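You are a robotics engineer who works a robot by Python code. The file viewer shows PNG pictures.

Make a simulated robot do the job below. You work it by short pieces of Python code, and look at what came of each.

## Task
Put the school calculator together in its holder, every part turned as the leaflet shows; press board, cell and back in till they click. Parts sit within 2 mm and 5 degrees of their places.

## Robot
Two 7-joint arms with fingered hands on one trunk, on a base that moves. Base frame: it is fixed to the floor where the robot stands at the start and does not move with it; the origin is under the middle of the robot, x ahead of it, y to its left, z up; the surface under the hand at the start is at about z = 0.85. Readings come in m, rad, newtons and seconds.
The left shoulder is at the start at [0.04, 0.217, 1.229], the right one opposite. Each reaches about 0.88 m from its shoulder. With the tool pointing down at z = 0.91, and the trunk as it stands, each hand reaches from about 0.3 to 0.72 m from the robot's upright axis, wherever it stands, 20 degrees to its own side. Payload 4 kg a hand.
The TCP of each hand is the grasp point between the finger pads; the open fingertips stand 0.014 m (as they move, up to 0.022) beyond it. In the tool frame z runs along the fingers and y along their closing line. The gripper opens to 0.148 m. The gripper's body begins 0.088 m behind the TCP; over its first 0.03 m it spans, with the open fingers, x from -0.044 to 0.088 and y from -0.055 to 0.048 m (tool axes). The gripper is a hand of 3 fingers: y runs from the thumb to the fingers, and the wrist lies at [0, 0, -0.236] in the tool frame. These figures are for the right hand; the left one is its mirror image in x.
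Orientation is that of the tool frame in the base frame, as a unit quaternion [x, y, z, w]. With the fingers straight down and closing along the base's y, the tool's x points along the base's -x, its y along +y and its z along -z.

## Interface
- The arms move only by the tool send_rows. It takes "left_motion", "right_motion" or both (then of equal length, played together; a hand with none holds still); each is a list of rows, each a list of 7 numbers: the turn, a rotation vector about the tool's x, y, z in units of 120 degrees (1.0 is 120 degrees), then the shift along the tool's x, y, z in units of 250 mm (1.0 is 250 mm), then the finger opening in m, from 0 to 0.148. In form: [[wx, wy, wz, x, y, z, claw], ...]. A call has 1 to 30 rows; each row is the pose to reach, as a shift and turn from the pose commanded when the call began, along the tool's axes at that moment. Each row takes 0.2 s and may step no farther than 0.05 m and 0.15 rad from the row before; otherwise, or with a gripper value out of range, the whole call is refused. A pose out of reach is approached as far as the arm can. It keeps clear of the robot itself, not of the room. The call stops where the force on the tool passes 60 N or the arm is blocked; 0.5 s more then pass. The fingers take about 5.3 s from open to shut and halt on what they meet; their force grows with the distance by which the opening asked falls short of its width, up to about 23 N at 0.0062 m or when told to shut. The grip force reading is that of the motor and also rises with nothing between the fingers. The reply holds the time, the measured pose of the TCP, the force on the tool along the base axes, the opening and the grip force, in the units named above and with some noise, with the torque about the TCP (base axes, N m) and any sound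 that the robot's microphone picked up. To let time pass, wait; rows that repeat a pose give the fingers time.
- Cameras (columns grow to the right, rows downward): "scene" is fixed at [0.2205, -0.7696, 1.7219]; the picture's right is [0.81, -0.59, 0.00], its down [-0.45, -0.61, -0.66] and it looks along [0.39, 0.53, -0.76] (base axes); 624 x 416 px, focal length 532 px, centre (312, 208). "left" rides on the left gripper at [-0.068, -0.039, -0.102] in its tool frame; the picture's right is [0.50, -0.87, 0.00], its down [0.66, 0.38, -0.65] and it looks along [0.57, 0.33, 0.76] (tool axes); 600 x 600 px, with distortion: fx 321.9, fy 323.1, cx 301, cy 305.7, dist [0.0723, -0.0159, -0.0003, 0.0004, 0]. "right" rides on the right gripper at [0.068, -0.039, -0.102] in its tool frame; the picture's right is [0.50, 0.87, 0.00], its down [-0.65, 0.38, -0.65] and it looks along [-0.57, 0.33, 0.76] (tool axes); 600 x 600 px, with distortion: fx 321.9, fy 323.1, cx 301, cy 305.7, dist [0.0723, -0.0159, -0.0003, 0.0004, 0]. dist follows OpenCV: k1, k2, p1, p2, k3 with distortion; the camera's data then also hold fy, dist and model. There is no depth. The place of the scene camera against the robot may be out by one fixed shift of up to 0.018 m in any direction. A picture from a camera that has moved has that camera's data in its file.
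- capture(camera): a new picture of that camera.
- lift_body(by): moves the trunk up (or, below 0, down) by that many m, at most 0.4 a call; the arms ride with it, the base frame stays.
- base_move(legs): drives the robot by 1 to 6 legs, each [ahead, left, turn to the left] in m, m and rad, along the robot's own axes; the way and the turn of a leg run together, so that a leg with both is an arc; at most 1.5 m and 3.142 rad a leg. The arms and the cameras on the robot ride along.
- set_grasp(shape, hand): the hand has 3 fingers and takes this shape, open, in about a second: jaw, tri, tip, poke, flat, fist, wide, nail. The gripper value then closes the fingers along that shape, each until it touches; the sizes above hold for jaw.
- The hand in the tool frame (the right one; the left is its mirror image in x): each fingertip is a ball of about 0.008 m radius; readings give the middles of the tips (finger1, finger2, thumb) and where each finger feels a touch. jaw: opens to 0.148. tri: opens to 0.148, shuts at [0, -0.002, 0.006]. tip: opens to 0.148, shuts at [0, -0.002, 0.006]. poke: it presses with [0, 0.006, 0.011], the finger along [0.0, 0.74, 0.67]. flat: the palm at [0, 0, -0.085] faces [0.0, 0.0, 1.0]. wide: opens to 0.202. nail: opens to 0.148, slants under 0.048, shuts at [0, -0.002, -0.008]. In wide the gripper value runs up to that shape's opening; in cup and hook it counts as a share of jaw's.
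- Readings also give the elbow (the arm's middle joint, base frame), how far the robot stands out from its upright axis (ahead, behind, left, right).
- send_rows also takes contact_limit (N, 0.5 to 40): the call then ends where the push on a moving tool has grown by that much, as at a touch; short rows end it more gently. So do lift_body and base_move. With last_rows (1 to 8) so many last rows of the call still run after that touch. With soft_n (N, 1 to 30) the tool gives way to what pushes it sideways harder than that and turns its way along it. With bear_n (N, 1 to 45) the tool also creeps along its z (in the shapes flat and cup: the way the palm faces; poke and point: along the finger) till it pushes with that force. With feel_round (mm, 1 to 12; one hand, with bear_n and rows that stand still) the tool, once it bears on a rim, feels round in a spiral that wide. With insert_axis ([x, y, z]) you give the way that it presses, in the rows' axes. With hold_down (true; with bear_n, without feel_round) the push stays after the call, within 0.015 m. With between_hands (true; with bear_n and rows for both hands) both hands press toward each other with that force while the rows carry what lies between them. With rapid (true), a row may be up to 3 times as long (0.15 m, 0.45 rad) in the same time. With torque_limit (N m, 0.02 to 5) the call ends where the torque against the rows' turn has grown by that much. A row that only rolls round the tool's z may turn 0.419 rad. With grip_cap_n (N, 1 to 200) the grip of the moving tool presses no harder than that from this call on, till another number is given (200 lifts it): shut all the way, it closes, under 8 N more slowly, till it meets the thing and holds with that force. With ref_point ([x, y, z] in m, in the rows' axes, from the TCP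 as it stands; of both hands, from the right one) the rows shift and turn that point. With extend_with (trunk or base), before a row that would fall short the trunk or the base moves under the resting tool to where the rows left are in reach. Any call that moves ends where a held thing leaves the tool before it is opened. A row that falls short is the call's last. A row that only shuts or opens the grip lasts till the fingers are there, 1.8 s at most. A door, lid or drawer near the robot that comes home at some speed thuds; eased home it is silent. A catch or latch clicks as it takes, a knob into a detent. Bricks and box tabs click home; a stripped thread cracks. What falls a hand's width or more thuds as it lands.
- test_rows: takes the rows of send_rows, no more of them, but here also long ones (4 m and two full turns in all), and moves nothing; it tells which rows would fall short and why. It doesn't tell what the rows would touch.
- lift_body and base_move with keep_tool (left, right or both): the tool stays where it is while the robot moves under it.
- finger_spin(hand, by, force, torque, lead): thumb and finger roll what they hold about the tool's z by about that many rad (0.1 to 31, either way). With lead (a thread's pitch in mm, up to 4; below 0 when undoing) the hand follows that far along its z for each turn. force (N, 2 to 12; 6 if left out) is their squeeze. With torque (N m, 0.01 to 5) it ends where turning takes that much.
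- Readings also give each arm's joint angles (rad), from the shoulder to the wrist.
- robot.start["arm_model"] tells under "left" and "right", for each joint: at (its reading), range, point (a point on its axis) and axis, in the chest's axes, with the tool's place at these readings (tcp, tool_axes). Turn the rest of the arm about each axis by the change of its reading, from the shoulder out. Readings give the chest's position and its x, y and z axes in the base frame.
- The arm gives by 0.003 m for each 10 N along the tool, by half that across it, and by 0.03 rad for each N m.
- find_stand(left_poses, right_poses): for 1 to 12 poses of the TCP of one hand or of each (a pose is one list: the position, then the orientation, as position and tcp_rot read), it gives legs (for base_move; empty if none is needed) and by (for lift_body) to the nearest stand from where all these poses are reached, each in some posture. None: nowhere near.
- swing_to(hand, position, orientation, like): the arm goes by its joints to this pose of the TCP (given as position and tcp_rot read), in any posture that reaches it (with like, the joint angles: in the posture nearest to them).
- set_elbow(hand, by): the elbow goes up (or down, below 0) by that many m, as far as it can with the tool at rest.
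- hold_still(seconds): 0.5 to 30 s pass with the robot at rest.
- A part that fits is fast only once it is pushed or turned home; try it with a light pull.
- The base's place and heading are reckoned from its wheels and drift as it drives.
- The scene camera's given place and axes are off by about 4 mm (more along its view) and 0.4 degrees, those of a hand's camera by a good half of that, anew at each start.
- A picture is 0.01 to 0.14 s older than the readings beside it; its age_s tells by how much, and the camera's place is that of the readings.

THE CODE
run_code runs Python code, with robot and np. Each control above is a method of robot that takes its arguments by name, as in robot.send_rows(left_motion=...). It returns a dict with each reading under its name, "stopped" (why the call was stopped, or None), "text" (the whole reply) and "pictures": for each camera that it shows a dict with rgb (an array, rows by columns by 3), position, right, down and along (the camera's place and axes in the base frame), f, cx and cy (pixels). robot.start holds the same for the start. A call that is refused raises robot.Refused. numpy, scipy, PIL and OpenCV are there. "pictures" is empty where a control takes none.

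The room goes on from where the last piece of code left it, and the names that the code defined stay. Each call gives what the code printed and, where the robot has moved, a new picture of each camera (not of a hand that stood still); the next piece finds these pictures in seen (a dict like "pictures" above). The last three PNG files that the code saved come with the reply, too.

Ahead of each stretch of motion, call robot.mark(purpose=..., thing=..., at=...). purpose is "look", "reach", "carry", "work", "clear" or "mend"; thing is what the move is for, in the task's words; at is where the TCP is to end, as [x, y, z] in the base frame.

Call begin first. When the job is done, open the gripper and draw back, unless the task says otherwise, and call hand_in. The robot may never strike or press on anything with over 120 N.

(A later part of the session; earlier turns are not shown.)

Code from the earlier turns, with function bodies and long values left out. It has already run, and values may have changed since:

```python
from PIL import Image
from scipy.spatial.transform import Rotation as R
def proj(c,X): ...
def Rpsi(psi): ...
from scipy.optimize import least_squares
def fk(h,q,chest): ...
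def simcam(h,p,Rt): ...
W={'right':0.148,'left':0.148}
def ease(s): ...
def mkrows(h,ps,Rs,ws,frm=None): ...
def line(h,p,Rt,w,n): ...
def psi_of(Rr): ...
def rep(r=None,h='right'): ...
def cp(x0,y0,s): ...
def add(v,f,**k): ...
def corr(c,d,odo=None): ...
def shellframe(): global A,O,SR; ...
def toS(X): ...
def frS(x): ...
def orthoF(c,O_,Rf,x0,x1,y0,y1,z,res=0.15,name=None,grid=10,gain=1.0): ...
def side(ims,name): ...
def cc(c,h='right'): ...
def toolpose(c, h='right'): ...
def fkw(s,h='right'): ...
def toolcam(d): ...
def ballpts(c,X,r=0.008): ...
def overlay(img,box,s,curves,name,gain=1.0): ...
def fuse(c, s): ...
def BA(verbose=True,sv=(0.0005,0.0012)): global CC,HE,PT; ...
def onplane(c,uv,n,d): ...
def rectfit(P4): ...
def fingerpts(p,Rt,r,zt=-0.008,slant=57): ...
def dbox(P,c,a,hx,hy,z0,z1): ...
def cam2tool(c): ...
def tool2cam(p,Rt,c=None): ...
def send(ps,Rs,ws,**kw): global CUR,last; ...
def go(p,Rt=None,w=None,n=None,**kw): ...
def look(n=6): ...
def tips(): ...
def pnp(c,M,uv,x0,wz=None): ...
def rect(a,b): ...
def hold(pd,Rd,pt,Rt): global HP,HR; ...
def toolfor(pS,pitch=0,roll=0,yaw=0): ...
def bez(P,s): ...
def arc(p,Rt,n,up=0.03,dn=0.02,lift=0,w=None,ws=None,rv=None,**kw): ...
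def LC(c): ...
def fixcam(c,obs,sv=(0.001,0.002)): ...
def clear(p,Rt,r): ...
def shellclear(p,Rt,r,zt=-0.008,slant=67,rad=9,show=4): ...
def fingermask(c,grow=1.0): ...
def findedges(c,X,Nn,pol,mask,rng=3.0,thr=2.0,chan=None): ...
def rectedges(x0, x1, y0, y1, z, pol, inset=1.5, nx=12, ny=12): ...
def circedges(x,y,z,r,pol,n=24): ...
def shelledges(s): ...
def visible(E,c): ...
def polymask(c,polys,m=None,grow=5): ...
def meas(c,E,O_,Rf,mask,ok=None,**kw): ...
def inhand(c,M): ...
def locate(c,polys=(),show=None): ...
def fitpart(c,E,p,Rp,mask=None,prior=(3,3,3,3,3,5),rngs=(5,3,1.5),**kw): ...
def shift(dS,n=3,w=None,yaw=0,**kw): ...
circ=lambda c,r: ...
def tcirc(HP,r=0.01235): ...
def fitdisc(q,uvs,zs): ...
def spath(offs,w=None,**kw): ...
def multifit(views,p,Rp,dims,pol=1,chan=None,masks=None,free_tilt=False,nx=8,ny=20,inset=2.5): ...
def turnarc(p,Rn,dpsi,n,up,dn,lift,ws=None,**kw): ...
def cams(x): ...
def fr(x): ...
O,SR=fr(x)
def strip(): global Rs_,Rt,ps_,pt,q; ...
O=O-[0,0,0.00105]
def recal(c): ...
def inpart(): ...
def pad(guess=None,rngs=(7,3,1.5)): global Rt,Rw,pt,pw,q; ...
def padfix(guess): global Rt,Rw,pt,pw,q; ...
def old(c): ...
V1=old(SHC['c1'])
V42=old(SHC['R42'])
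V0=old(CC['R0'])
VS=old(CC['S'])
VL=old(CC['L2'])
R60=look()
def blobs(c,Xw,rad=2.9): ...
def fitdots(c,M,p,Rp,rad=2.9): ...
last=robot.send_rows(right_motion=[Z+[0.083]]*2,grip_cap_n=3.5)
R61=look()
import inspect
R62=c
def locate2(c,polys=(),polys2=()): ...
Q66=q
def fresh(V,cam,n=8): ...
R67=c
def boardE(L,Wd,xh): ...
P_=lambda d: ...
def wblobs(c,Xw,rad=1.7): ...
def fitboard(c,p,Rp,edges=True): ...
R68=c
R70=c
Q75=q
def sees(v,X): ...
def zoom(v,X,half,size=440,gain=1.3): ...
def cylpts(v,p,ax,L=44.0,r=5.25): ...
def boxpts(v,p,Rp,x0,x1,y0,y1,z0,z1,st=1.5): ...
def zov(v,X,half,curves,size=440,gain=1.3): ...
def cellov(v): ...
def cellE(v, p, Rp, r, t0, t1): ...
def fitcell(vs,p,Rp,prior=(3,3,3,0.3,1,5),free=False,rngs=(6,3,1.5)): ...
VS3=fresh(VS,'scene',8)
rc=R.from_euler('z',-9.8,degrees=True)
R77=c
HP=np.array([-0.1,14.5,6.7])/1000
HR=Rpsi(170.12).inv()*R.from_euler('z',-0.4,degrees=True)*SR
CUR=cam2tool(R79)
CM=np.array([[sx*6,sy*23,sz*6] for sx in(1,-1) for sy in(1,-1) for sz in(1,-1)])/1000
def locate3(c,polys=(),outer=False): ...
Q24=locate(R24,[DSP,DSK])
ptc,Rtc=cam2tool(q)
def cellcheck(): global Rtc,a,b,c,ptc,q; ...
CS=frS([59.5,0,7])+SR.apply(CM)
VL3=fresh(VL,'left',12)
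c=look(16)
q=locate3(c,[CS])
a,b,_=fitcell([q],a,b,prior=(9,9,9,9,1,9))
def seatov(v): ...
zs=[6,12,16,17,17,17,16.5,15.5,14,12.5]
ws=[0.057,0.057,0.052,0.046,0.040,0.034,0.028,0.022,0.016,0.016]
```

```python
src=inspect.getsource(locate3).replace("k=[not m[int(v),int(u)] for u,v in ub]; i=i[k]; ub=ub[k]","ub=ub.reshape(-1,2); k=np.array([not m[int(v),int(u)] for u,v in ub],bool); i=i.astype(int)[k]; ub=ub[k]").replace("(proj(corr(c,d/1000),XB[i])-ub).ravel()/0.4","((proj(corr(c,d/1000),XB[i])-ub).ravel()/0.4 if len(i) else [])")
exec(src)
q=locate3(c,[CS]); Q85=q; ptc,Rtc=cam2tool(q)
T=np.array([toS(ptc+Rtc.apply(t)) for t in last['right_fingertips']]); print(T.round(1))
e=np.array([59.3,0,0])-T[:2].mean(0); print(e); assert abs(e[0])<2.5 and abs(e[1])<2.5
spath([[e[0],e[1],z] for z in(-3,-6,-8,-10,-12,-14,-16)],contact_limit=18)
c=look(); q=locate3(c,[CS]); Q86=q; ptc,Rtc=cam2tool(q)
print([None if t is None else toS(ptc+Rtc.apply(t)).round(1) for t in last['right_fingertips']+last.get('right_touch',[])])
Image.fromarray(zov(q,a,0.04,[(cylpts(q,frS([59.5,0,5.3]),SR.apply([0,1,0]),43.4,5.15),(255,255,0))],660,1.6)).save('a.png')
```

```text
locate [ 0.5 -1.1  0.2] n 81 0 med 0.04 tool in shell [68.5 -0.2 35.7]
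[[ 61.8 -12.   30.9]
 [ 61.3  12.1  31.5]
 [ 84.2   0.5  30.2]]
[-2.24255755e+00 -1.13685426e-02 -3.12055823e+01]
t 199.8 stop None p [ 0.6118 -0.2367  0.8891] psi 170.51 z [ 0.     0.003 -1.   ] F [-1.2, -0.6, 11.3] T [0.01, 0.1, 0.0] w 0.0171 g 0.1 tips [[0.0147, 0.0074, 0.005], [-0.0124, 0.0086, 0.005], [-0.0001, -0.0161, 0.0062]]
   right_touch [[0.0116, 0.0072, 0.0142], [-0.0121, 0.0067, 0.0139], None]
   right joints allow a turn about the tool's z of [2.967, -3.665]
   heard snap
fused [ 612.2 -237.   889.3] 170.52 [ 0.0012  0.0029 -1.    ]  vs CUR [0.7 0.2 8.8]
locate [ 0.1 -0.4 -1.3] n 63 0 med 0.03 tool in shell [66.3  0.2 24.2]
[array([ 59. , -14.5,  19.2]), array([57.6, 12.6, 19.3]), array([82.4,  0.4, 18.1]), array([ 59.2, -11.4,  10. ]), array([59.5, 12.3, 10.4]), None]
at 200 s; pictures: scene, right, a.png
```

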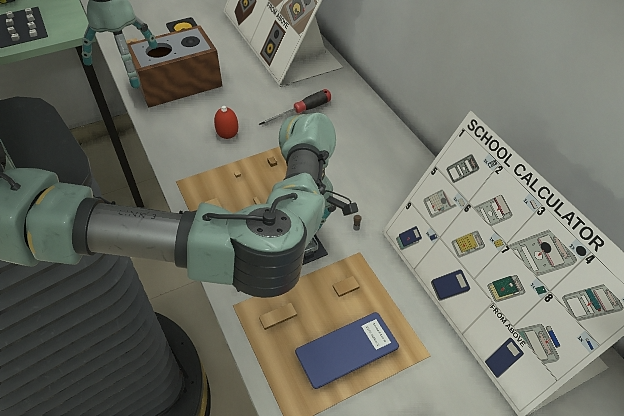

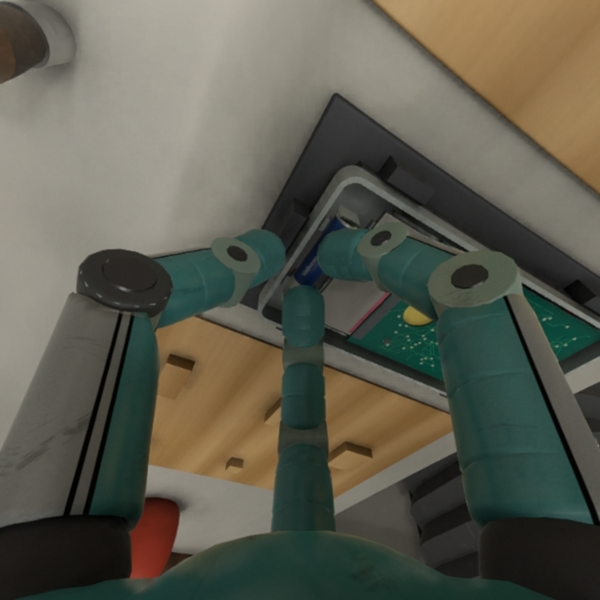

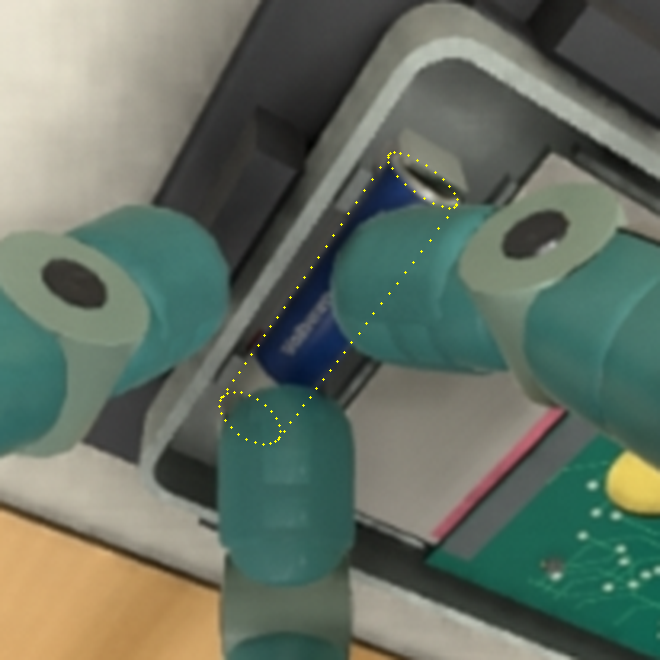

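```python
PK=np.array([0.52,-0.475,0.868]); RK=R.from_euler('z',-9,degrees=True)
ims=[orthoF(v,PK,RK,-100,100,-55,55,0,res=0.33,gain=1.4) for v in (VS3,V1,V0,VL3,R67,R68,R60,R62)]
Image.fromarray(np.vstack([np.hstack(ims[:4]),np.hstack(ims[4:])])).save('a.png')
Image.fromarray(np.vstack([overlay(R68['f32'],(310,290,530,410),6,[],None,2.2),overlay(R61['f32'],(350,270,570,390),6,[],None,2.2)])).save('b.png')
overlay(VS3['f32'],(280,295,420,400),9,[],'c.png',1.3);
```

```text
at 200 s; pictures: a.png, b.png, c.png
```

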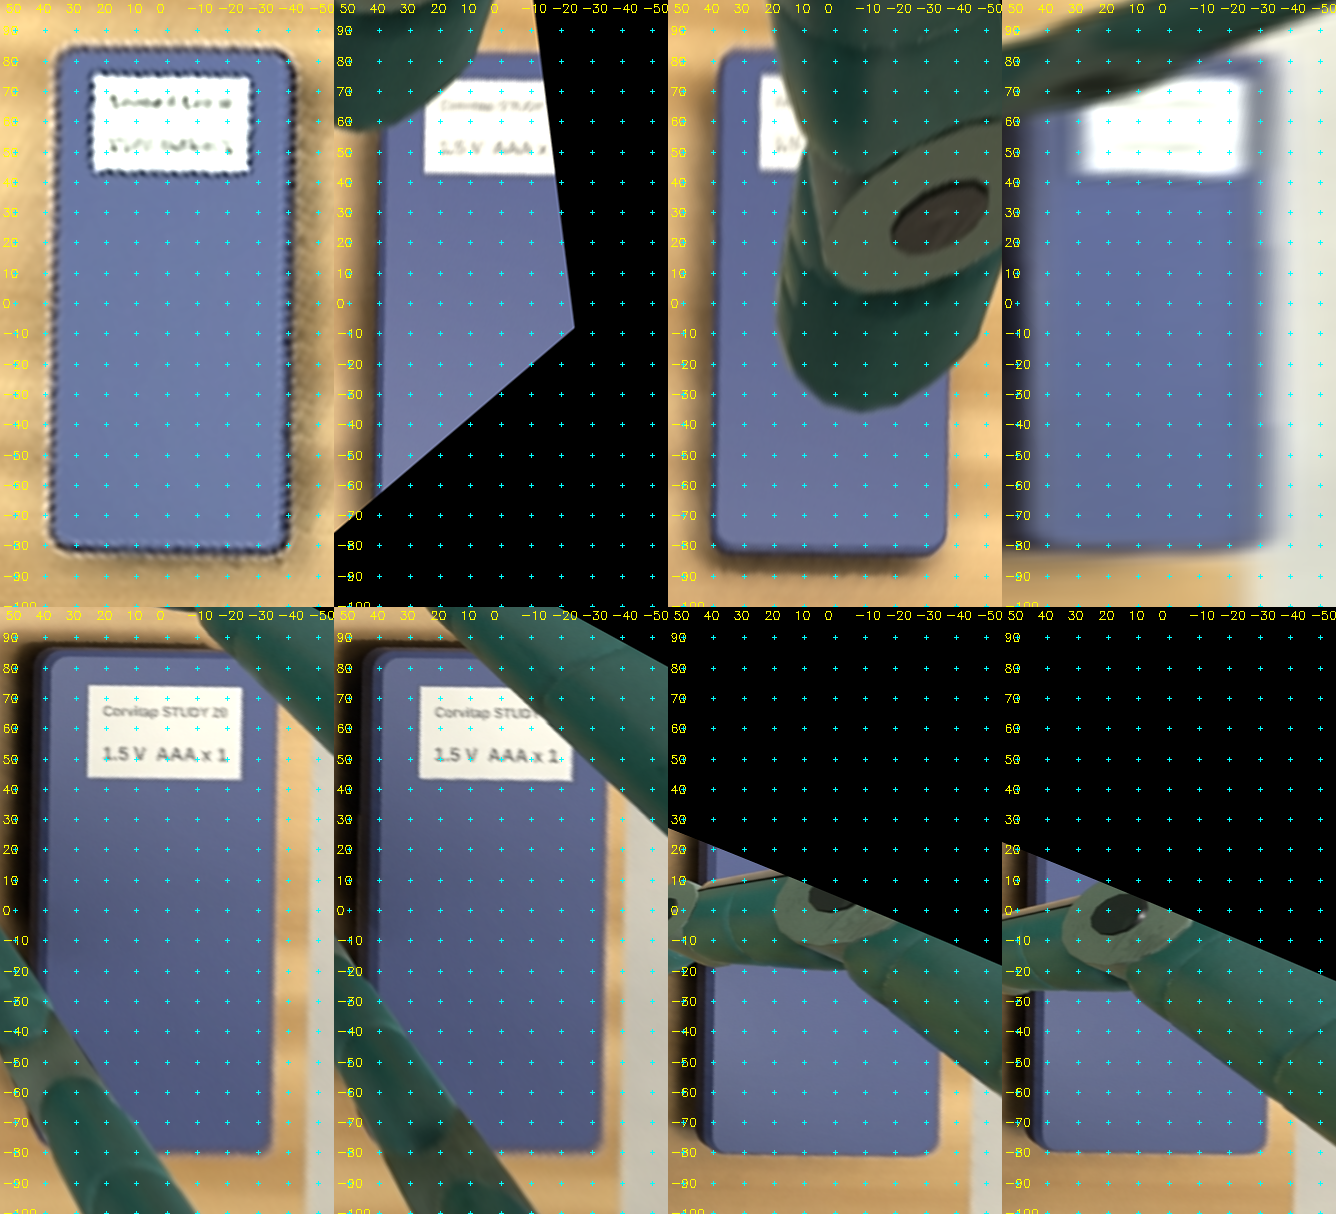

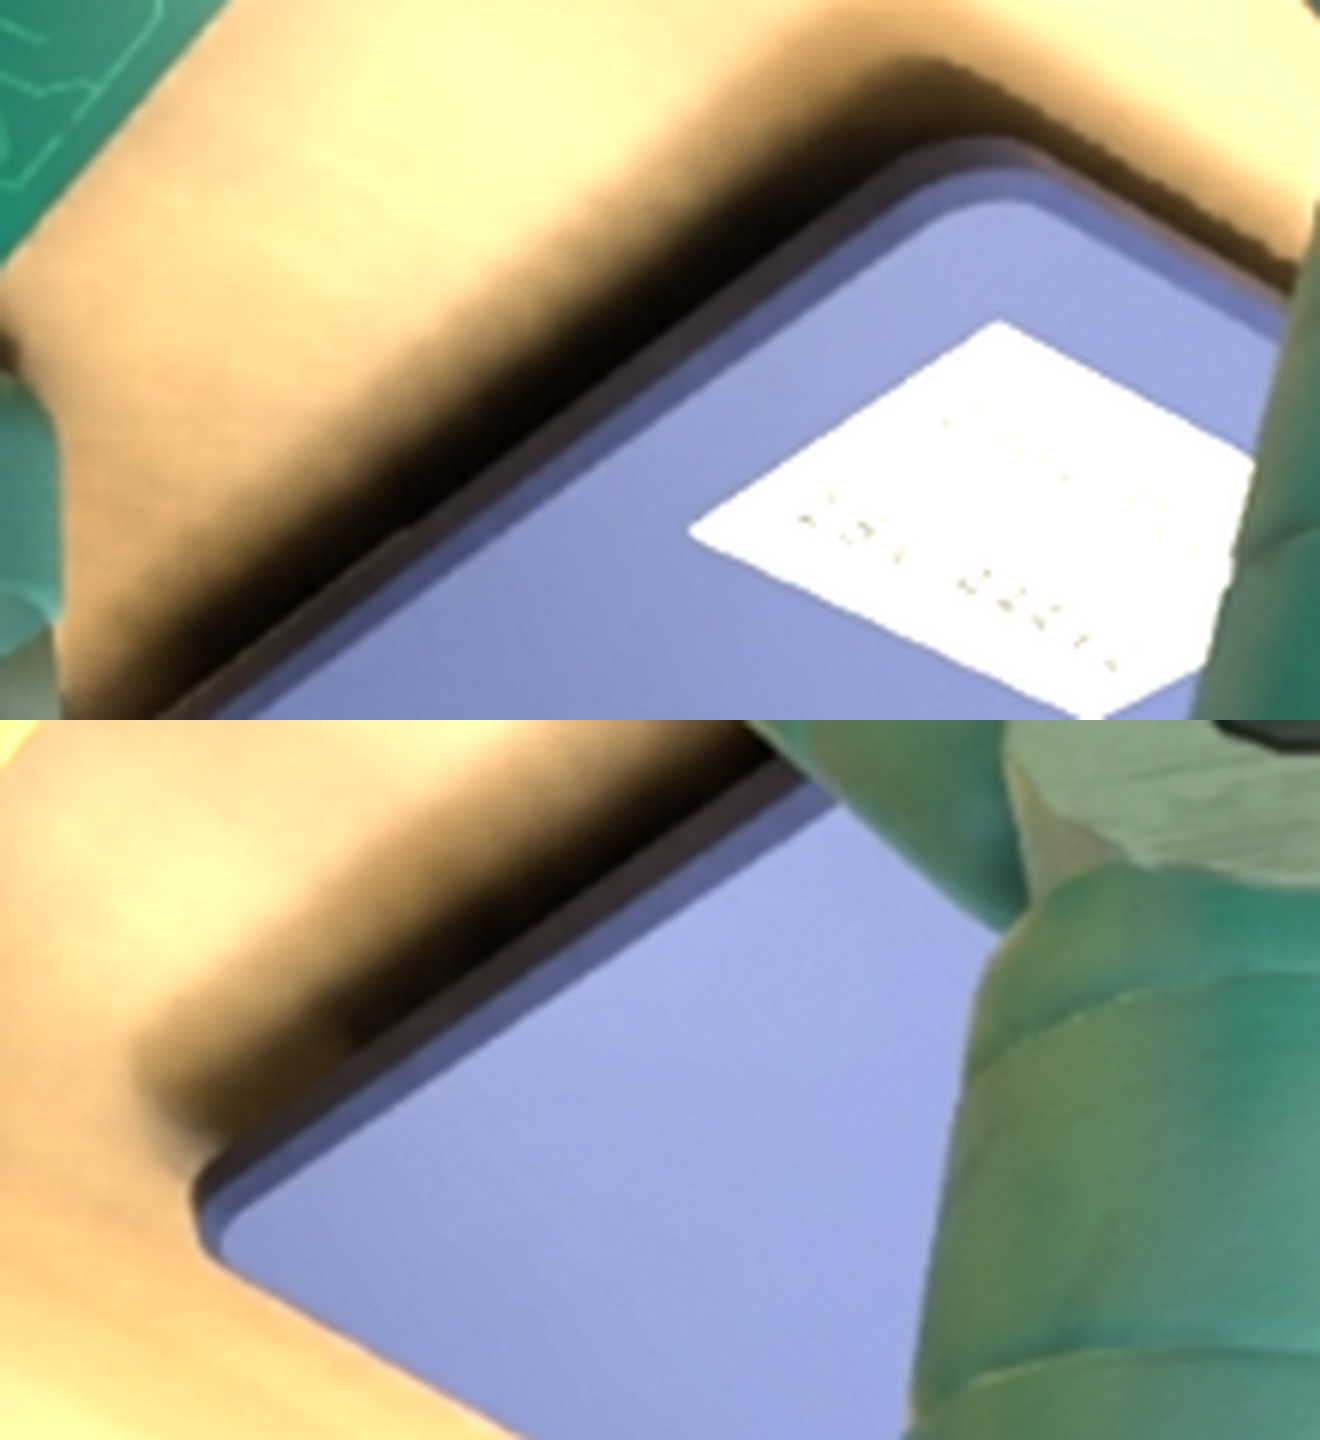

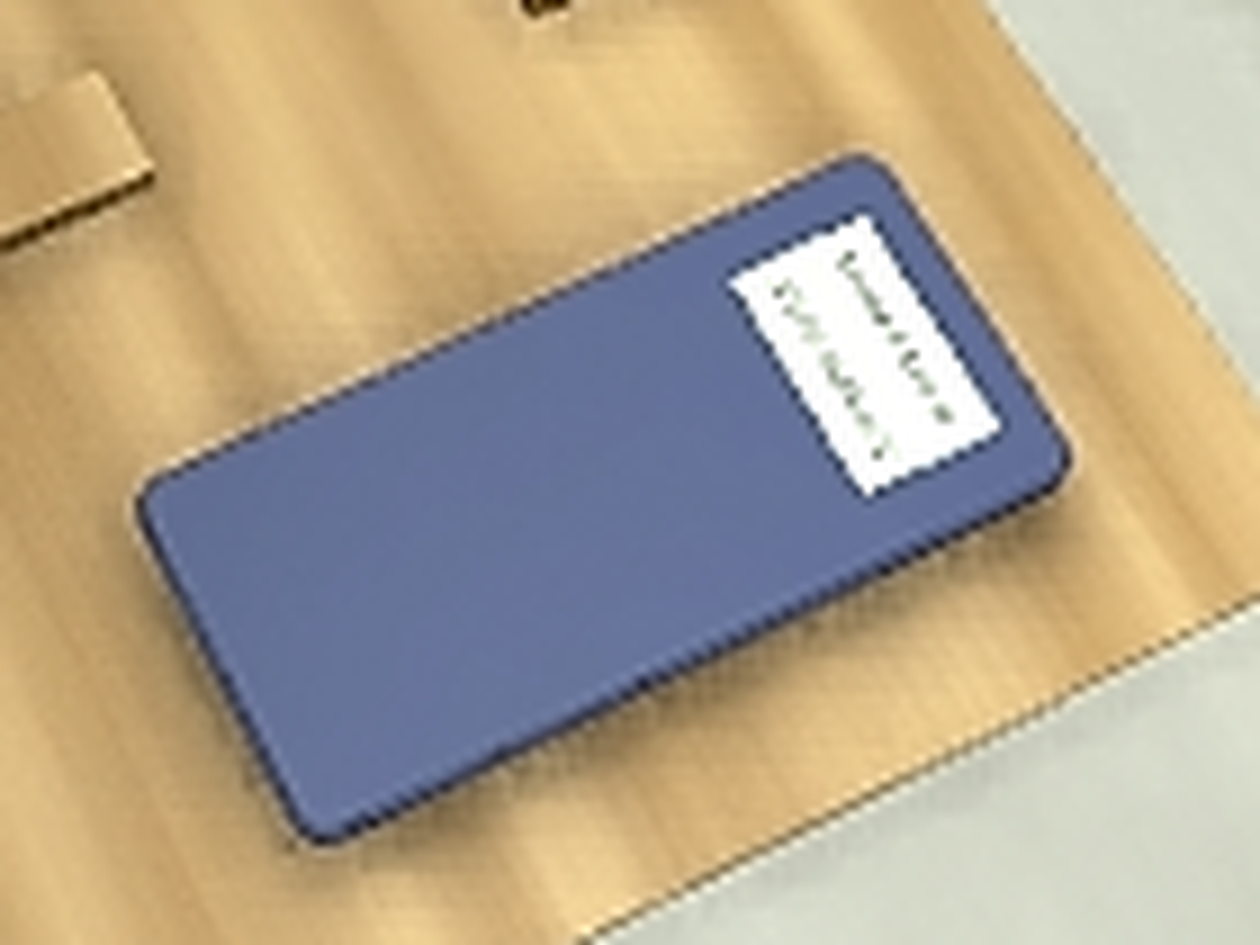

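```python
def backE(g):
    L,Wd,l0,l1,lw=g
    return np.vstack([rectedges(-L/2,L/2,-Wd/2,Wd/2,0,1,9,30,14),rectedges(l0,l1,-lw,lw,0,-1,3,6,10)])
KG=np.array([164.5,75.6,43.,74.,25.4]); KCH=[-1,0,1]
def fitback(vs,p,Rp,free=False,prior=(5,5,5,0.05,0.05,5),rngs=(5,3,1.5)):
    x=np.r_[np.zeros(6),KG]; P_=lambda d:(p+d[:3]/1000,Rp*R.from_rotvec(np.radians(d[3:6])))
    for rng in rngs:
        Ms=[]
        for v in vs:
            E=backE(x[6:]); a,b=P_(x); cs=b.inv().apply(v['position']-a)*1000; m=fingermask(v,1.0) if v['rgb'].shape[0]==600 else None
            lab=E[:,9]<0; dv=cs-E[:,:3]; ang=np.degrees(np.arctan2((dv*E[:,6:9]).sum(1),dv[:,2]))
            E2=E.copy(); E2[:,9]=1
            parts=[meas(v,E2,a,b,m,lab,rng=rng),meas(v,E,a,b,m,~lab&(ang>45),rng=rng,chan=KCH),meas(v,E,a,b,m,~lab&(ang<-5),rng=min(rng,2.5),chan=[0,0,1])]
            Ms.append([np.concatenate([q_[j] for q_ in parts]) for j in range(3)])
        def fun(x):
            a,b=P_(x); Xw=a+b.apply(backE(x[6:])[:,:3]/1000)
            return np.concatenate([((proj(v,Xw[i])-uv)*n).sum(1)/0.4 for v,(i,uv,n) in zip(vs,Ms) if len(i)]+[x[:6]/np.array(prior),(x[6:]-KG)/(2 if free else 0.001)])
        so=least_squares(fun,x,loss='soft_l1',f_scale=rng); x=so.x
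    a,b=P_(x); vs[0]['puv']=Ms[0][1]; print('back',(a*1000).round(1),b.as_euler('xyz',degrees=True).round(2),x[6:].round(2),[len(m[0]) for m in Ms],'med %.2f'%(np.median(np.abs(so.fun))*.4)); return a,b,x[6:]
pk,rk,g=fitback([R67,R68,R70,R60,R62,VS3],PK+RK.apply([0.001,0,-0.0013]),R.from_euler('z',-10,degrees=True),free=True)
ims=[np.hstack([orthoF(v,O,SR,30,85,-58,-30,z,res=0.17,gain=2.2) for z in(-2,0,2,4)]+[orthoF(v,O,SR,-95,-40,-58,-30,z,res=0.17,gain=2.2) for z in(-2,0,2,4)]) for v in (Q85,Q24,Q66)]
Image.fromarray(np.vstack(ims)).save('a.png')
```

```text
back [ 520.6 -474.9  866.4] [ 0.12  0.03 -9.91] [164.06  76.3   41.73  72.7   25.54] [74, 54, 58, 11, 7, 76] med 0.36
at 200 s; pictures: a.png
```

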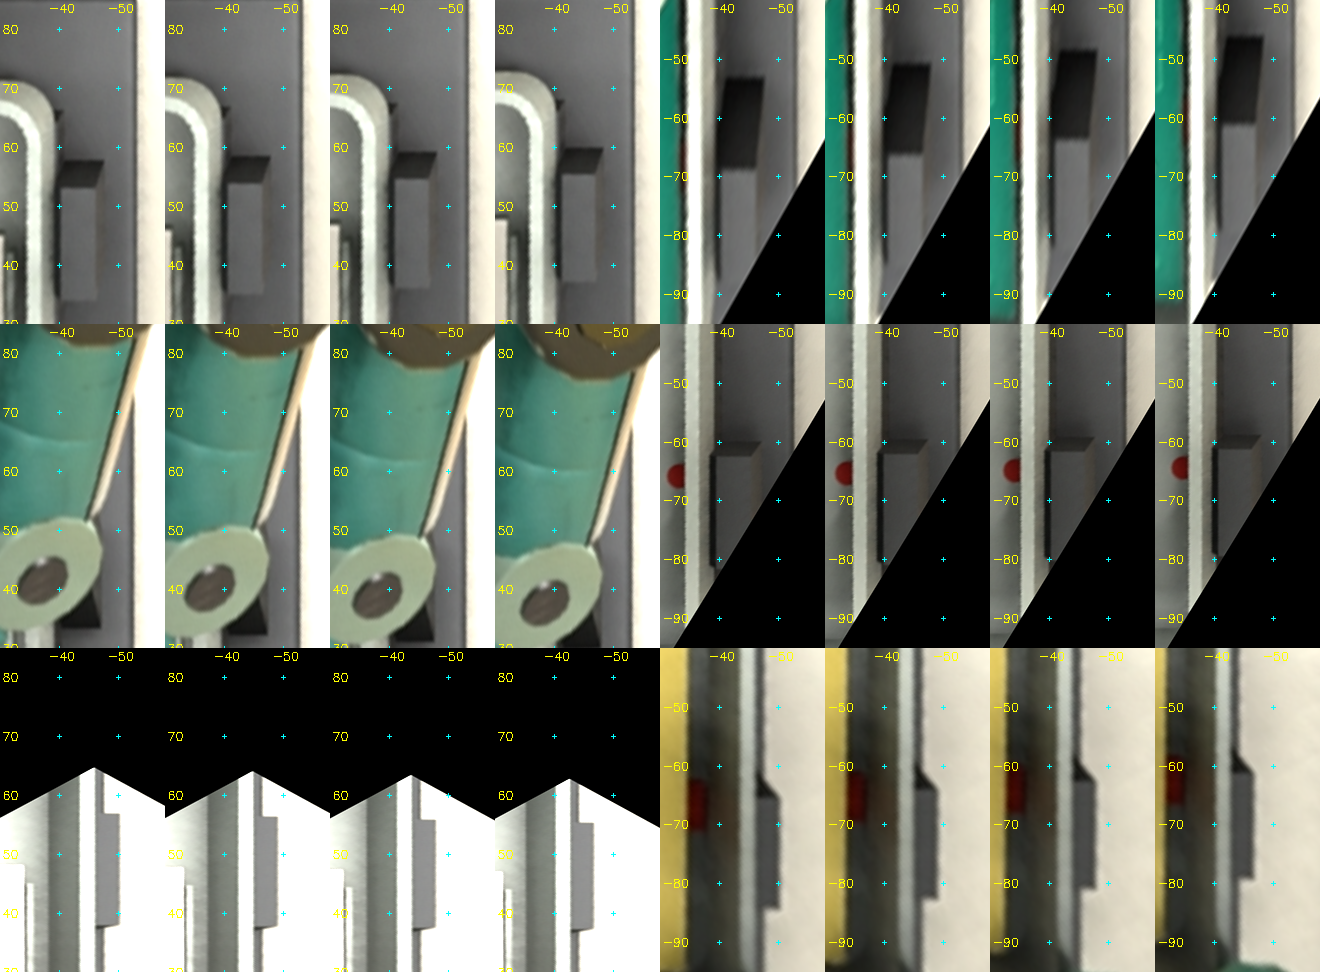

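```python
KG=g.copy(); rk=R.from_euler('z',-9.9,degrees=True)
Rg=Rpsi(260.1); G=pk+rk.apply([0,-0.0158,0])+[0,0,0.003]
robot.mark(purpose="reach",thing="blue back",at=[float(x) for x in G])
CUR=(CUR[0]+[0.0002,0.0003,0.001],CUR[1]); n=19
ws=[0.016,0.016]+list(np.minimum(0.12,0.016+0.0056*np.arange(1,n+1)))
arc(G+[0,0,0.022],Rg,n,up=0.05,dn=0.045,lift=2,w=0.12,ws=ws)
c=look(); R87=c
a,b,g=fitback([R87,R67,R68,R70,R60,R62,VS3],pk,rk,free=True)
overlay(c['f32'],(0,0,600,450),2.2,[(c['puv'],(255,0,0))],'o.png',1.5)
VS4=fresh(VS,'scene',8); VL4=fresh(VL,'left',12)
Image.fromarray(np.hstack([zov(VS4,frS([-12,0,5]),0.09,[],660),zov(VL4,frS([-12,0,5]),0.11,[],660)])).save('a.png')
```

```text
t 204.7 stop None p [ 0.5175 -0.4896  0.8934] psi 259.90 z [ 0.     0.004 -1.   ] F [-0.3, -0.1, -0.4] T [-0.02, 0.0, -0.02] w 0.1194 g 0.0 tips [[0.0589, 0.0339, 0.0062], [-0.0594, 0.0336, 0.0066], [0.0, -0.0682, 0.0051]]
   right joints allow a turn about the tool's z of [4.538, -1.396]
fused [ 517.9 -490.1  893.3] 259.93 [ 7.0e-04  4.9e-03 -1.0e+00]  vs CUR [0.  0.3 1.9]
back [ 521.1 -475.1  866.3] [ 0.06 -0.01 -9.88] [163.03  76.26  41.18  72.18  25.52] [14, 75, 54, 58, 10, 7, 76] med 0.30
scene [-6.6 -4.9  0.1]
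left [-1.5  1.9  6.5]
at 205 s; pictures: scene, right, o.png, a.png
```

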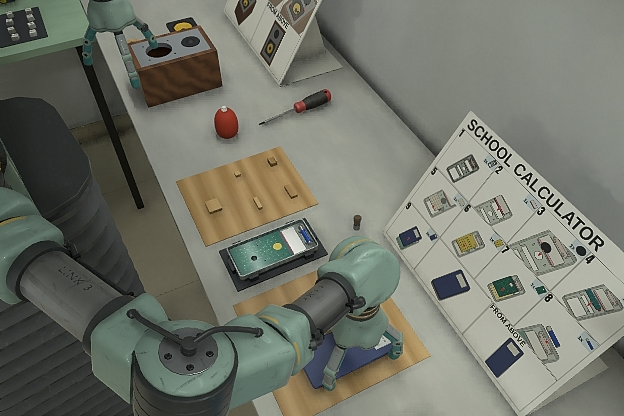

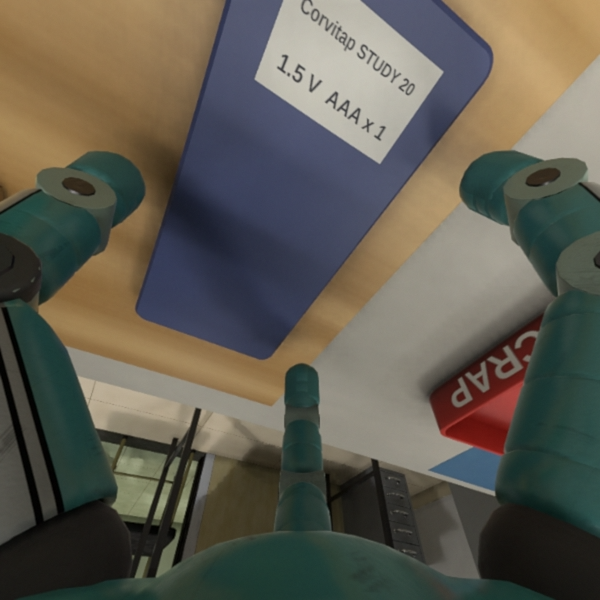

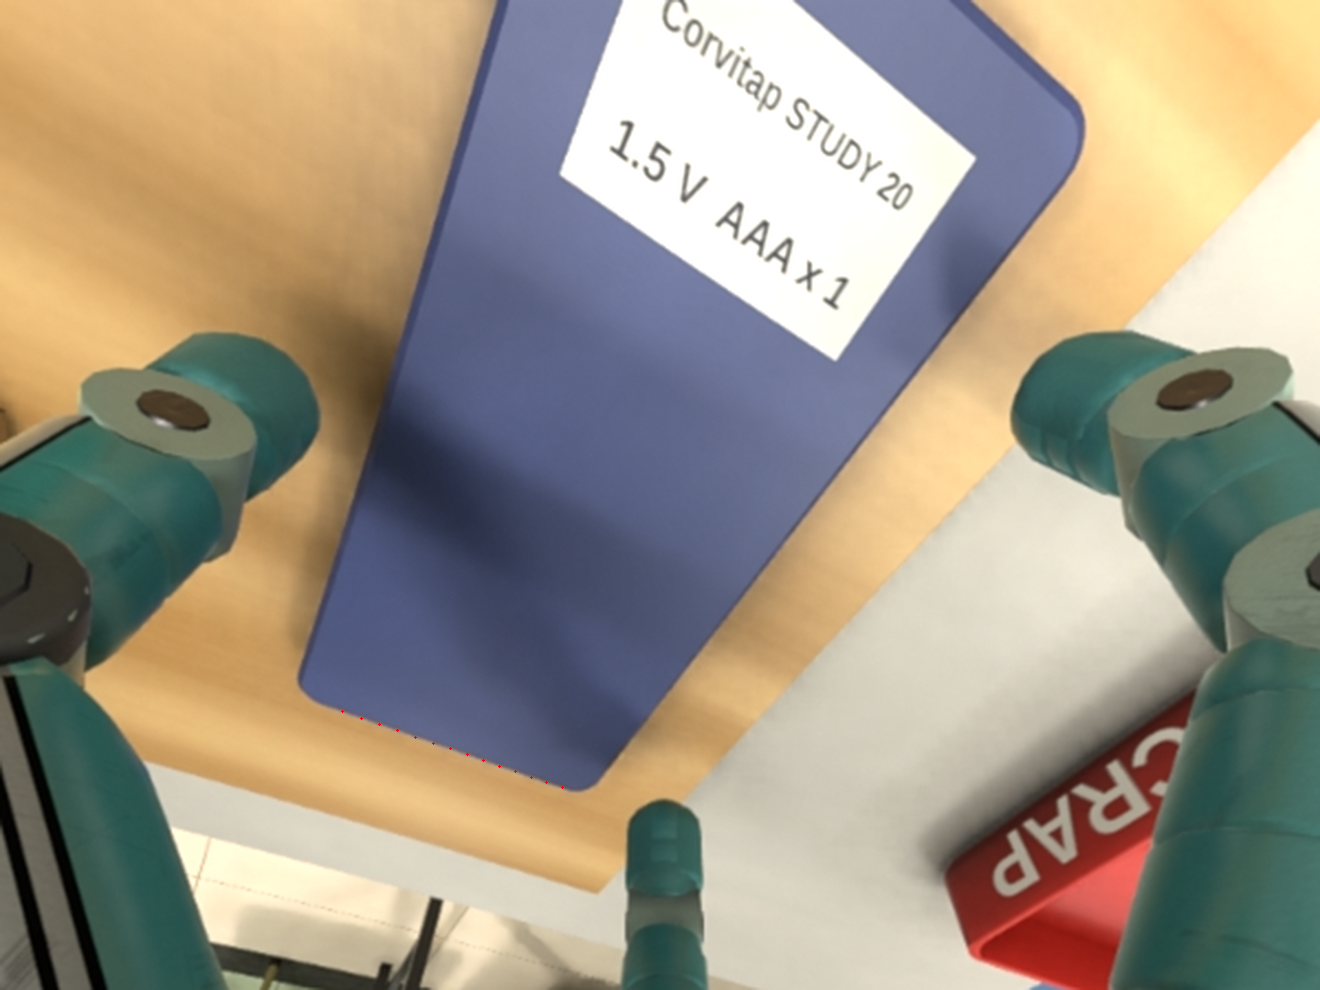

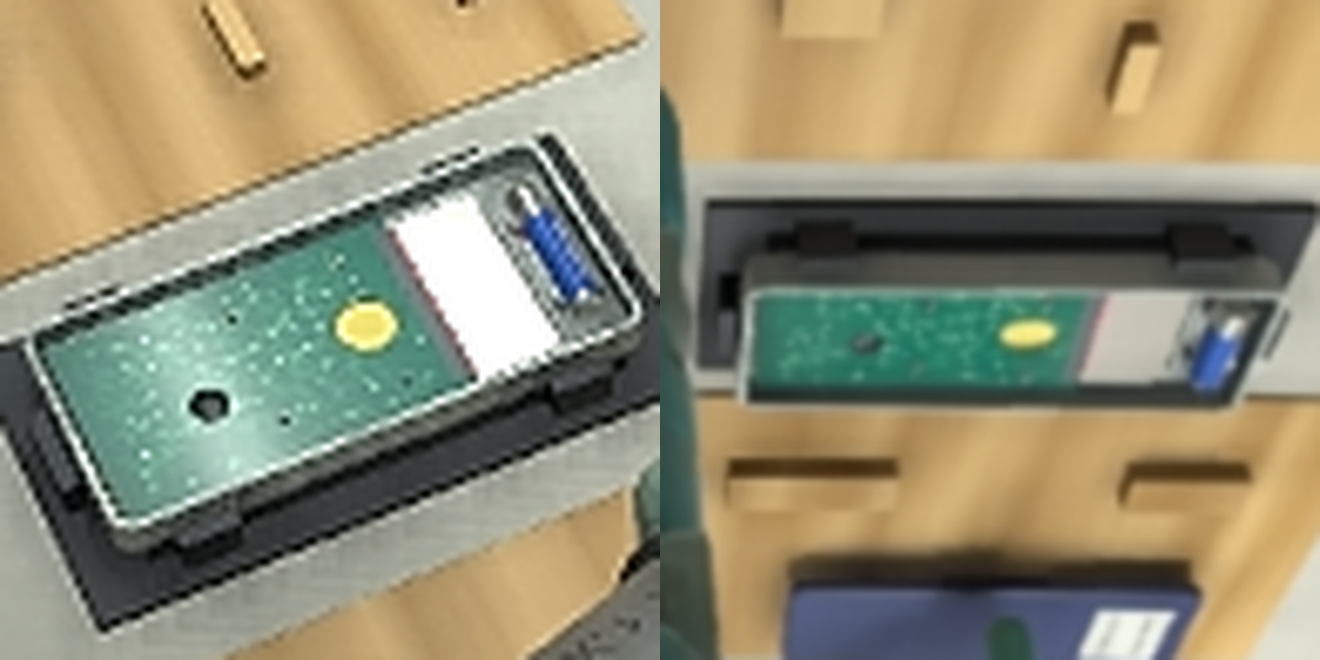

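```python
def kE(g):
    l0,l1,lw=g
    E=rectedges(-83.5,83.5,-39.26,39.26,-1.5,1,9,30,14); k=E[:,0]<-83.4; E[k,0]=-82.0; E[k,2]=0
    return E,rectedges(l0,l1,-lw,lw,0,1,3,8,12)
KL=np.array([42.,73.,25.5])
def fitk(c,p,Rp,free=False,prior=(5,5,5,0.5,0.5,5),rngs=(12,6,3,1.5),thr=4,sides=True):
    x=np.r_[np.zeros(6),KL]; P_=lambda d:(p+d[:3]/1000,Rp*R.from_rotvec(np.radians(d[3:6]))); m=fingermask(c,1.0)
    for rng in rngs:
        E1,E2=kE(x[6:]); Ms=[meas(c,E1,*P_(x),m,rng=rng,chan=KCH,thr=thr if sides else 999),meas(c,E2,*P_(x),m,rng=rng,thr=6)]
        def fun(x):
            a,b=P_(x)
            return np.concatenate([((proj(c,a+b.apply(E[i,:3]/1000))-uv)*n).sum(1)/0.4 for E,(i,uv,n) in zip(kE(x[6:]),Ms) if len(i)]+[x[:6]/np.array(prior),(x[6:]-KL)/(2 if free else 0.001)])
        so=least_squares(fun,x,loss='soft_l1',f_scale=rng); x=so.x
    a,b=P_(x); c['puv']=np.vstack([m_[1] for m_ in Ms]); print('back',(a*1000).round(1),b.as_euler('xyz',degrees=True).round(2),'in shell',toS(a).round(1),(SR.inv()*b).as_euler('xyz',degrees=True).round(2),x[6:].round(2),[len(m_[0]) for m_ in Ms],'med %.2f'%(np.median(np.abs(so.fun))*.4)); return a,b,x[6:]
a,b,g=fitk(R87,pk,rk,free=True)
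Image.fromarray(orthoF(R87,a,b,-92,92,-46,46,-1.5,res=0.15,gain=1.5)).save('a.png')
```

```text
back [ 522.4 -473.2  866.3] [ 0.39  0.09 -9.89] in shell [  18.2 -247.5    2.6] [ 0.39  0.09 -0.01] [42.02 72.49 25.35] [73, 32] med 0.06
at 205 s; pictures: a.png
```

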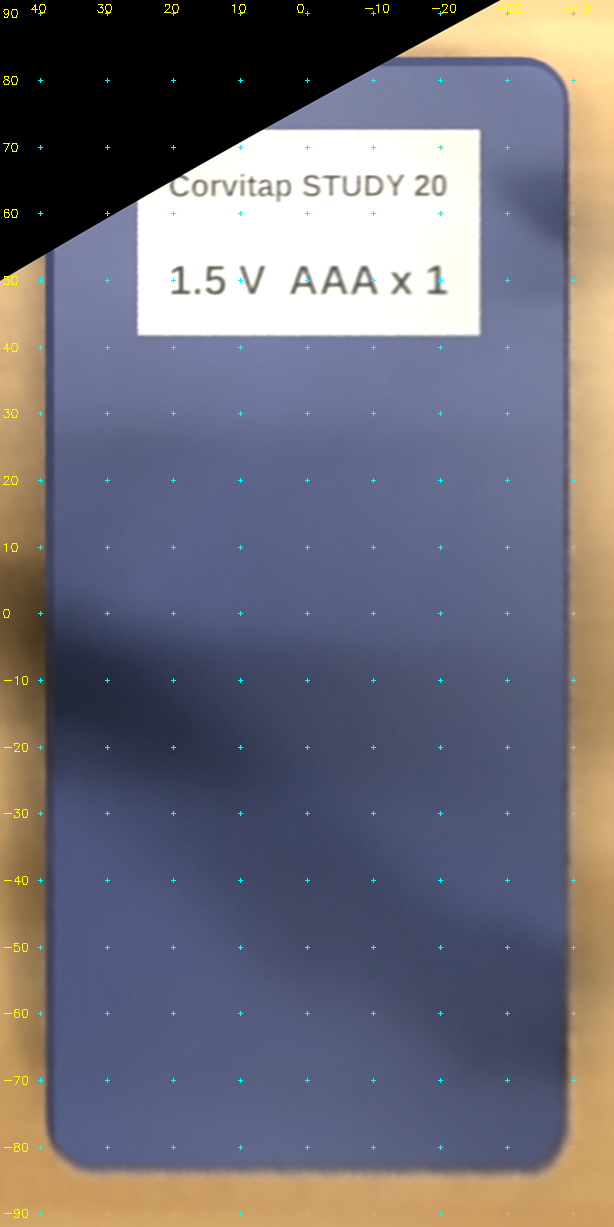

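```python
KL=g.copy(); pk=a; rk=R.from_euler('z',-9.89,degrees=True)
Rg=Rpsi(260.11); G=pk+rk.apply([0,-0.0157,0])+[0,0,0.003]
CUR=cam2tool(R87); p0=CUR[0]; W['right']=0.112
send([p0+(G-p0)*np.array([min(1,s*1.6),min(1,s*1.6),s]) for s in (0.25,0.55,0.8,0.95,1)],[Rg]*5,[0.12,0.116,0.112,0.112,0.112],contact_limit=3)
c=look(); R88=c; ptc,Rtc=cam2tool(c); a,b,_=fitk(c,pk,rk); hold(a,b,ptc,Rtc); print(inpart(),HR.as_euler('xyz',degrees=True))
```

```text
t 206.4 stop stopped in row 5 (right hand): the force on the tool changed by as much as was asked; the commanded pose now lies on the row's line, as far along as the tool got p [ 0.5188 -0.4875  0.875 ] psi 260.24 z [-0.002 -0.004 -1.   ] F [0.6, 0.4, 0.0] T [0.01, -0.01, 0.0] w 0.1122 g 0.0 tips [[0.0567, 0.0327, 0.0061], [-0.0567, 0.033, 0.0065], [0.0, -0.065, 0.006]]
   right joints allow a turn about the tool's z of [4.538, -1.396]
   stopped in row 5 (right hand) the force on the tool changed by as much as was asked; the commanded pose now lies on the row's line, as far along as the tool got
fused [ 519.4 -488.3  874.6] 260.28 [-0.0017 -0.0043 -1.    ]  vs CUR [-0.3  0.4  5.3]
back [ 522.3 -472.4  866.5] [ 0.25  0.13 -9.91] in shell [  17.9 -246.8    2.7] [ 0.25  0.13 -0.03] [42.02 72.49 25.35] [66, 33] med 0.07
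in hand [  0.2 -16.2   8.1]
[[56.7, -48.7, 2.5], [-56.7, -49.4, 1.9], [-0.3, 48.8, 1.6]] [-1.79484008e+02 -7.78883469e-02  1.86916369e-01]
at 206 s; pictures: scene, right
```

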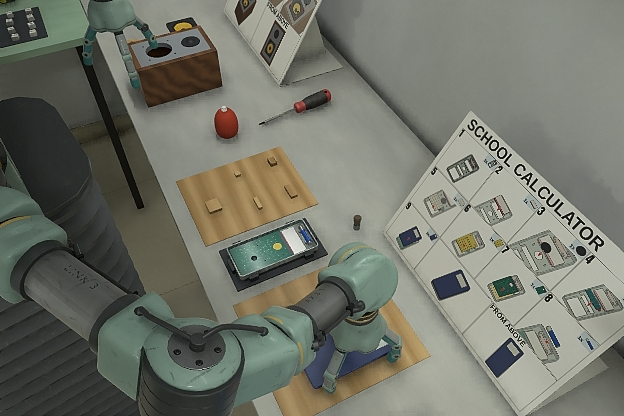

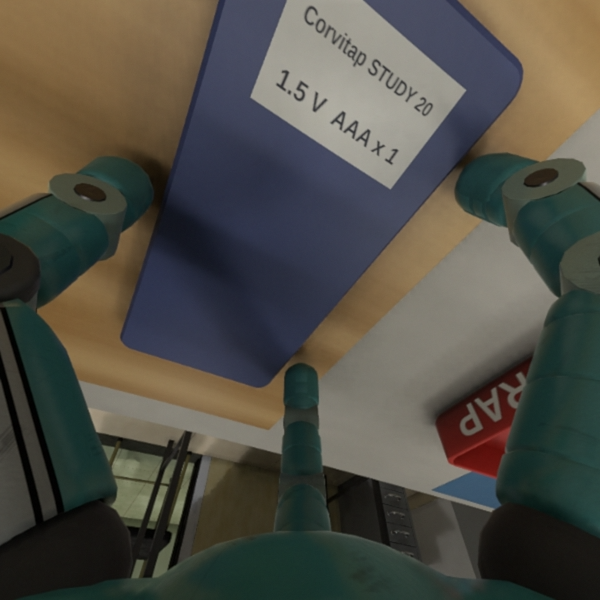

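```python
CUR=(ptc,Rg)
spath([[0,0,-2.5],[0,0,-4.9]],contact_limit=5)
c=look(); R89=c; ptc,Rtc=cam2tool(c); a,b,_=fitk(c,a,rk); hold(a,b,ptc,Rtc); print(inpart(),HR.as_euler('xyz',degrees=True))
```

```text
t 207.3 stop None p [ 0.5206 -0.4898  0.8706] psi 260.24 z [-0.    -0.004 -1.   ] F [0.3, -0.1, -0.3] T [0.02, 0.02, 0.01] w 0.1119 g 0.1 tips [[0.056, 0.0317, 0.0053], [-0.0559, 0.0321, 0.0056], [0.0006, -0.064, 0.0064]]
   right joints allow a turn about the tool's z of [4.538, -1.396]
fused [ 520.5 -489.5  870.7] 260.29 [-0.0012 -0.0034 -1.    ]  vs CUR [ 1.2 -1.3  1. ]
back [ 522.6 -473.6  866.6] [ 0.3   0.17 -9.91] in shell [  18.5 -247.9    2.8] [ 0.3   0.17 -0.03] [42.02 72.49 25.35] [62, 34] med 0.07
in hand [ -0.6 -16.1   4. ]
[[56.8, -47.6, -0.7], [-55.1, -48.4, -1.3], [1.1, 47.9, -2.8]] [-1.79496095e+02 -1.40542390e-01  1.91812118e-01]
at 207 s; pictures: scene, right
```

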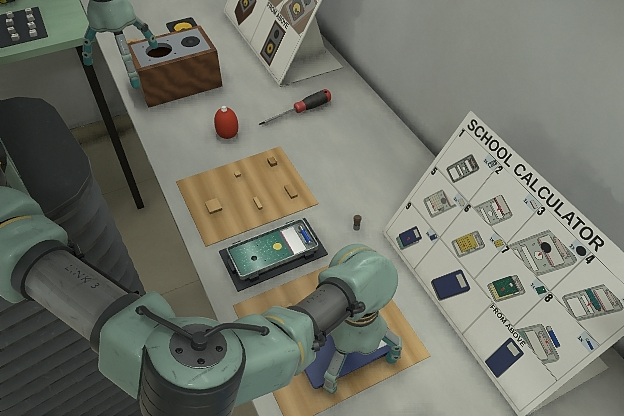

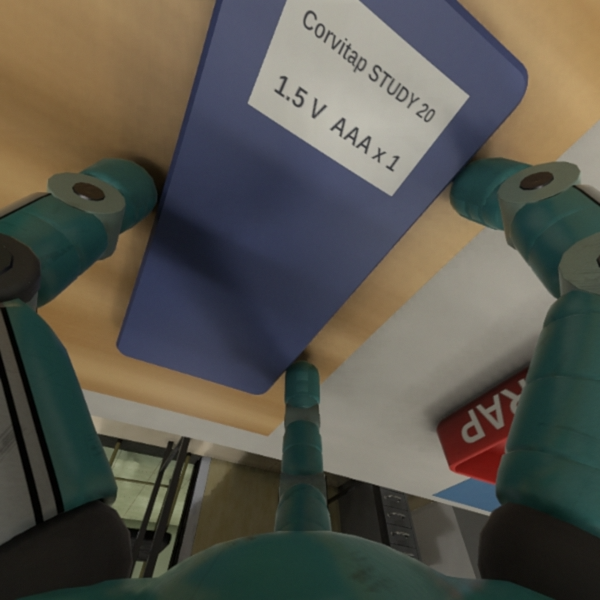

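```python
spath([[0,0,-1.1]],w=[0.1005],grip_cap_n=4.5)
c=look(); R90=c; ptc,Rtc=cam2tool(c); a,b,_=fitk(c,a,rk); hold(a,b,ptc,Rtc); print(inpart(),HR.as_euler('xyz',degrees=True))
```

```text
t 208.0 stop None p [ 0.5204 -0.4889  0.8708] psi 260.24 z [-0.    -0.004 -1.   ] F [1.0, -0.9, 0.8] T [0.02, 0.04, -0.01] w 0.1027 g 4.2 tips [[0.0485, 0.0291, 0.0064], [-0.0497, 0.029, 0.0066], [0.0005, -0.0615, 0.0063]]
   right_touch [[0.049, 0.0233, 0.0055], [-0.0489, 0.022, 0.0057], [-0.0002, -0.0559, 0.0062]]
   right joints allow a turn about the tool's z of [4.538, -1.396]
fused [ 520.  -488.2  870.7] 260.27 [-3.0e-04 -3.2e-03 -1.0e+00]  vs CUR [0.6 0.  2.1]
back [ 522.2 -471.9  867.4] [-0.02  0.13 -9.98] in shell [  17.8 -246.3    3.7] [-0.02  0.13 -0.1 ] [42.02 72.49 25.35] [56, 34] med 0.07
in hand [ -0.6 -16.5   3.2]
[[49.3, -45.4, -3.0], [-48.9, -45.7, -3.4], [0.9, 45.0, -3.2], [49.8, -39.6, -2.1], [-48.1, -38.7, -2.5], [0.2, 39.4, -3.1]] [-1.79833187e+02 -1.40736392e-01  2.49306214e-01]
at 208 s; pictures: scene, right
```

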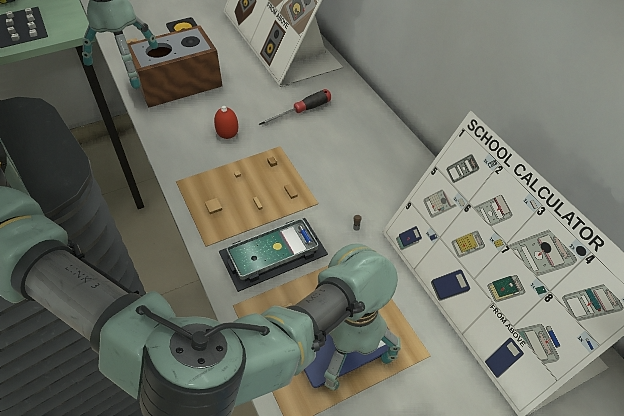

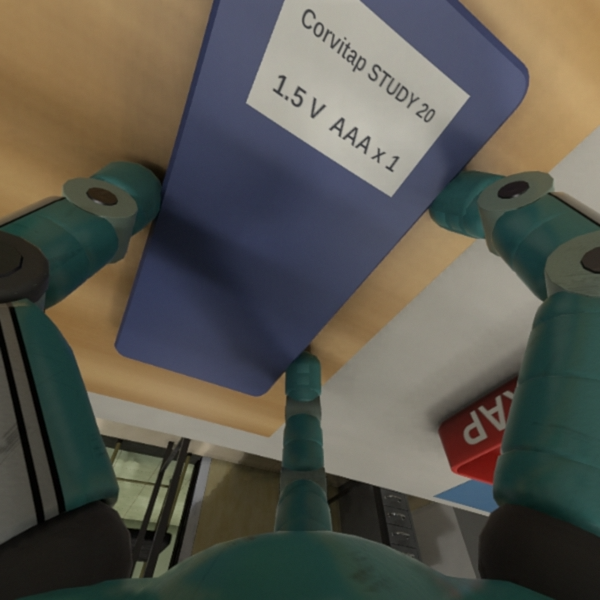

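```python
pt,Rt=toolfor([-12.1,0,17])
robot.mark(purpose="carry",thing="blue back",at=[float(x) for x in pt])
spath([[0,0,2],[0,0,5],[0,0,11]])
c=look(); R91=c; ptc,Rtc=cam2tool(c); a,b,_=fitk(c,ptc+Rtc.apply(HP),Rtc*HR,prior=(5,5,5,3,3,5)); hold(a,b,ptc,Rtc); print(inpart(),HR.as_euler('xyz',degrees=True))
```

```text
t 209.3 stop None p [ 0.5199 -0.4899  0.8792] psi 260.24 z [-0.    -0.004 -1.   ] F [0.2, -0.3, 0.1] T [-0.03, 0.02, -0.02] w 0.0985 g 0.4 tips [[0.0485, 0.0291, 0.0064], [-0.0497, 0.029, 0.0066], [0.0005, -0.0615, 0.0063]]
   right_touch [[0.0491, 0.0222, 0.0059], [-0.0484, 0.0224, 0.0059], [0.0009, -0.0564, 0.0052]]
   right joints allow a turn about the tool's z of [4.538, -1.396]
fused [ 520.4 -490.1  879.1] 260.3 [-1.e-04 -4.e-03 -1.e+00]  vs CUR [ 1.  -1.8 -0.5]
back [ 522.5 -473.2  876.2] [-0.06  0.15 -9.89] in shell [  18.3 -247.5   12.4] [-0.06  0.15 -0.01] [42.02 72.49 25.35] [55, 34] med 0.05
in hand [ -0.7 -17.    2.9]
[[49.3, -46.0, -3.2], [-48.9, -46.2, -3.7], [1.1, 44.5, -3.6], [49.9, -39.1, -2.8], [-47.6, -39.6, -3.1], [1.5, 39.4, -2.4]] [-1.79834133e+02 -1.75988191e-01  1.87157068e-01]
at 209 s; pictures: scene, right
```

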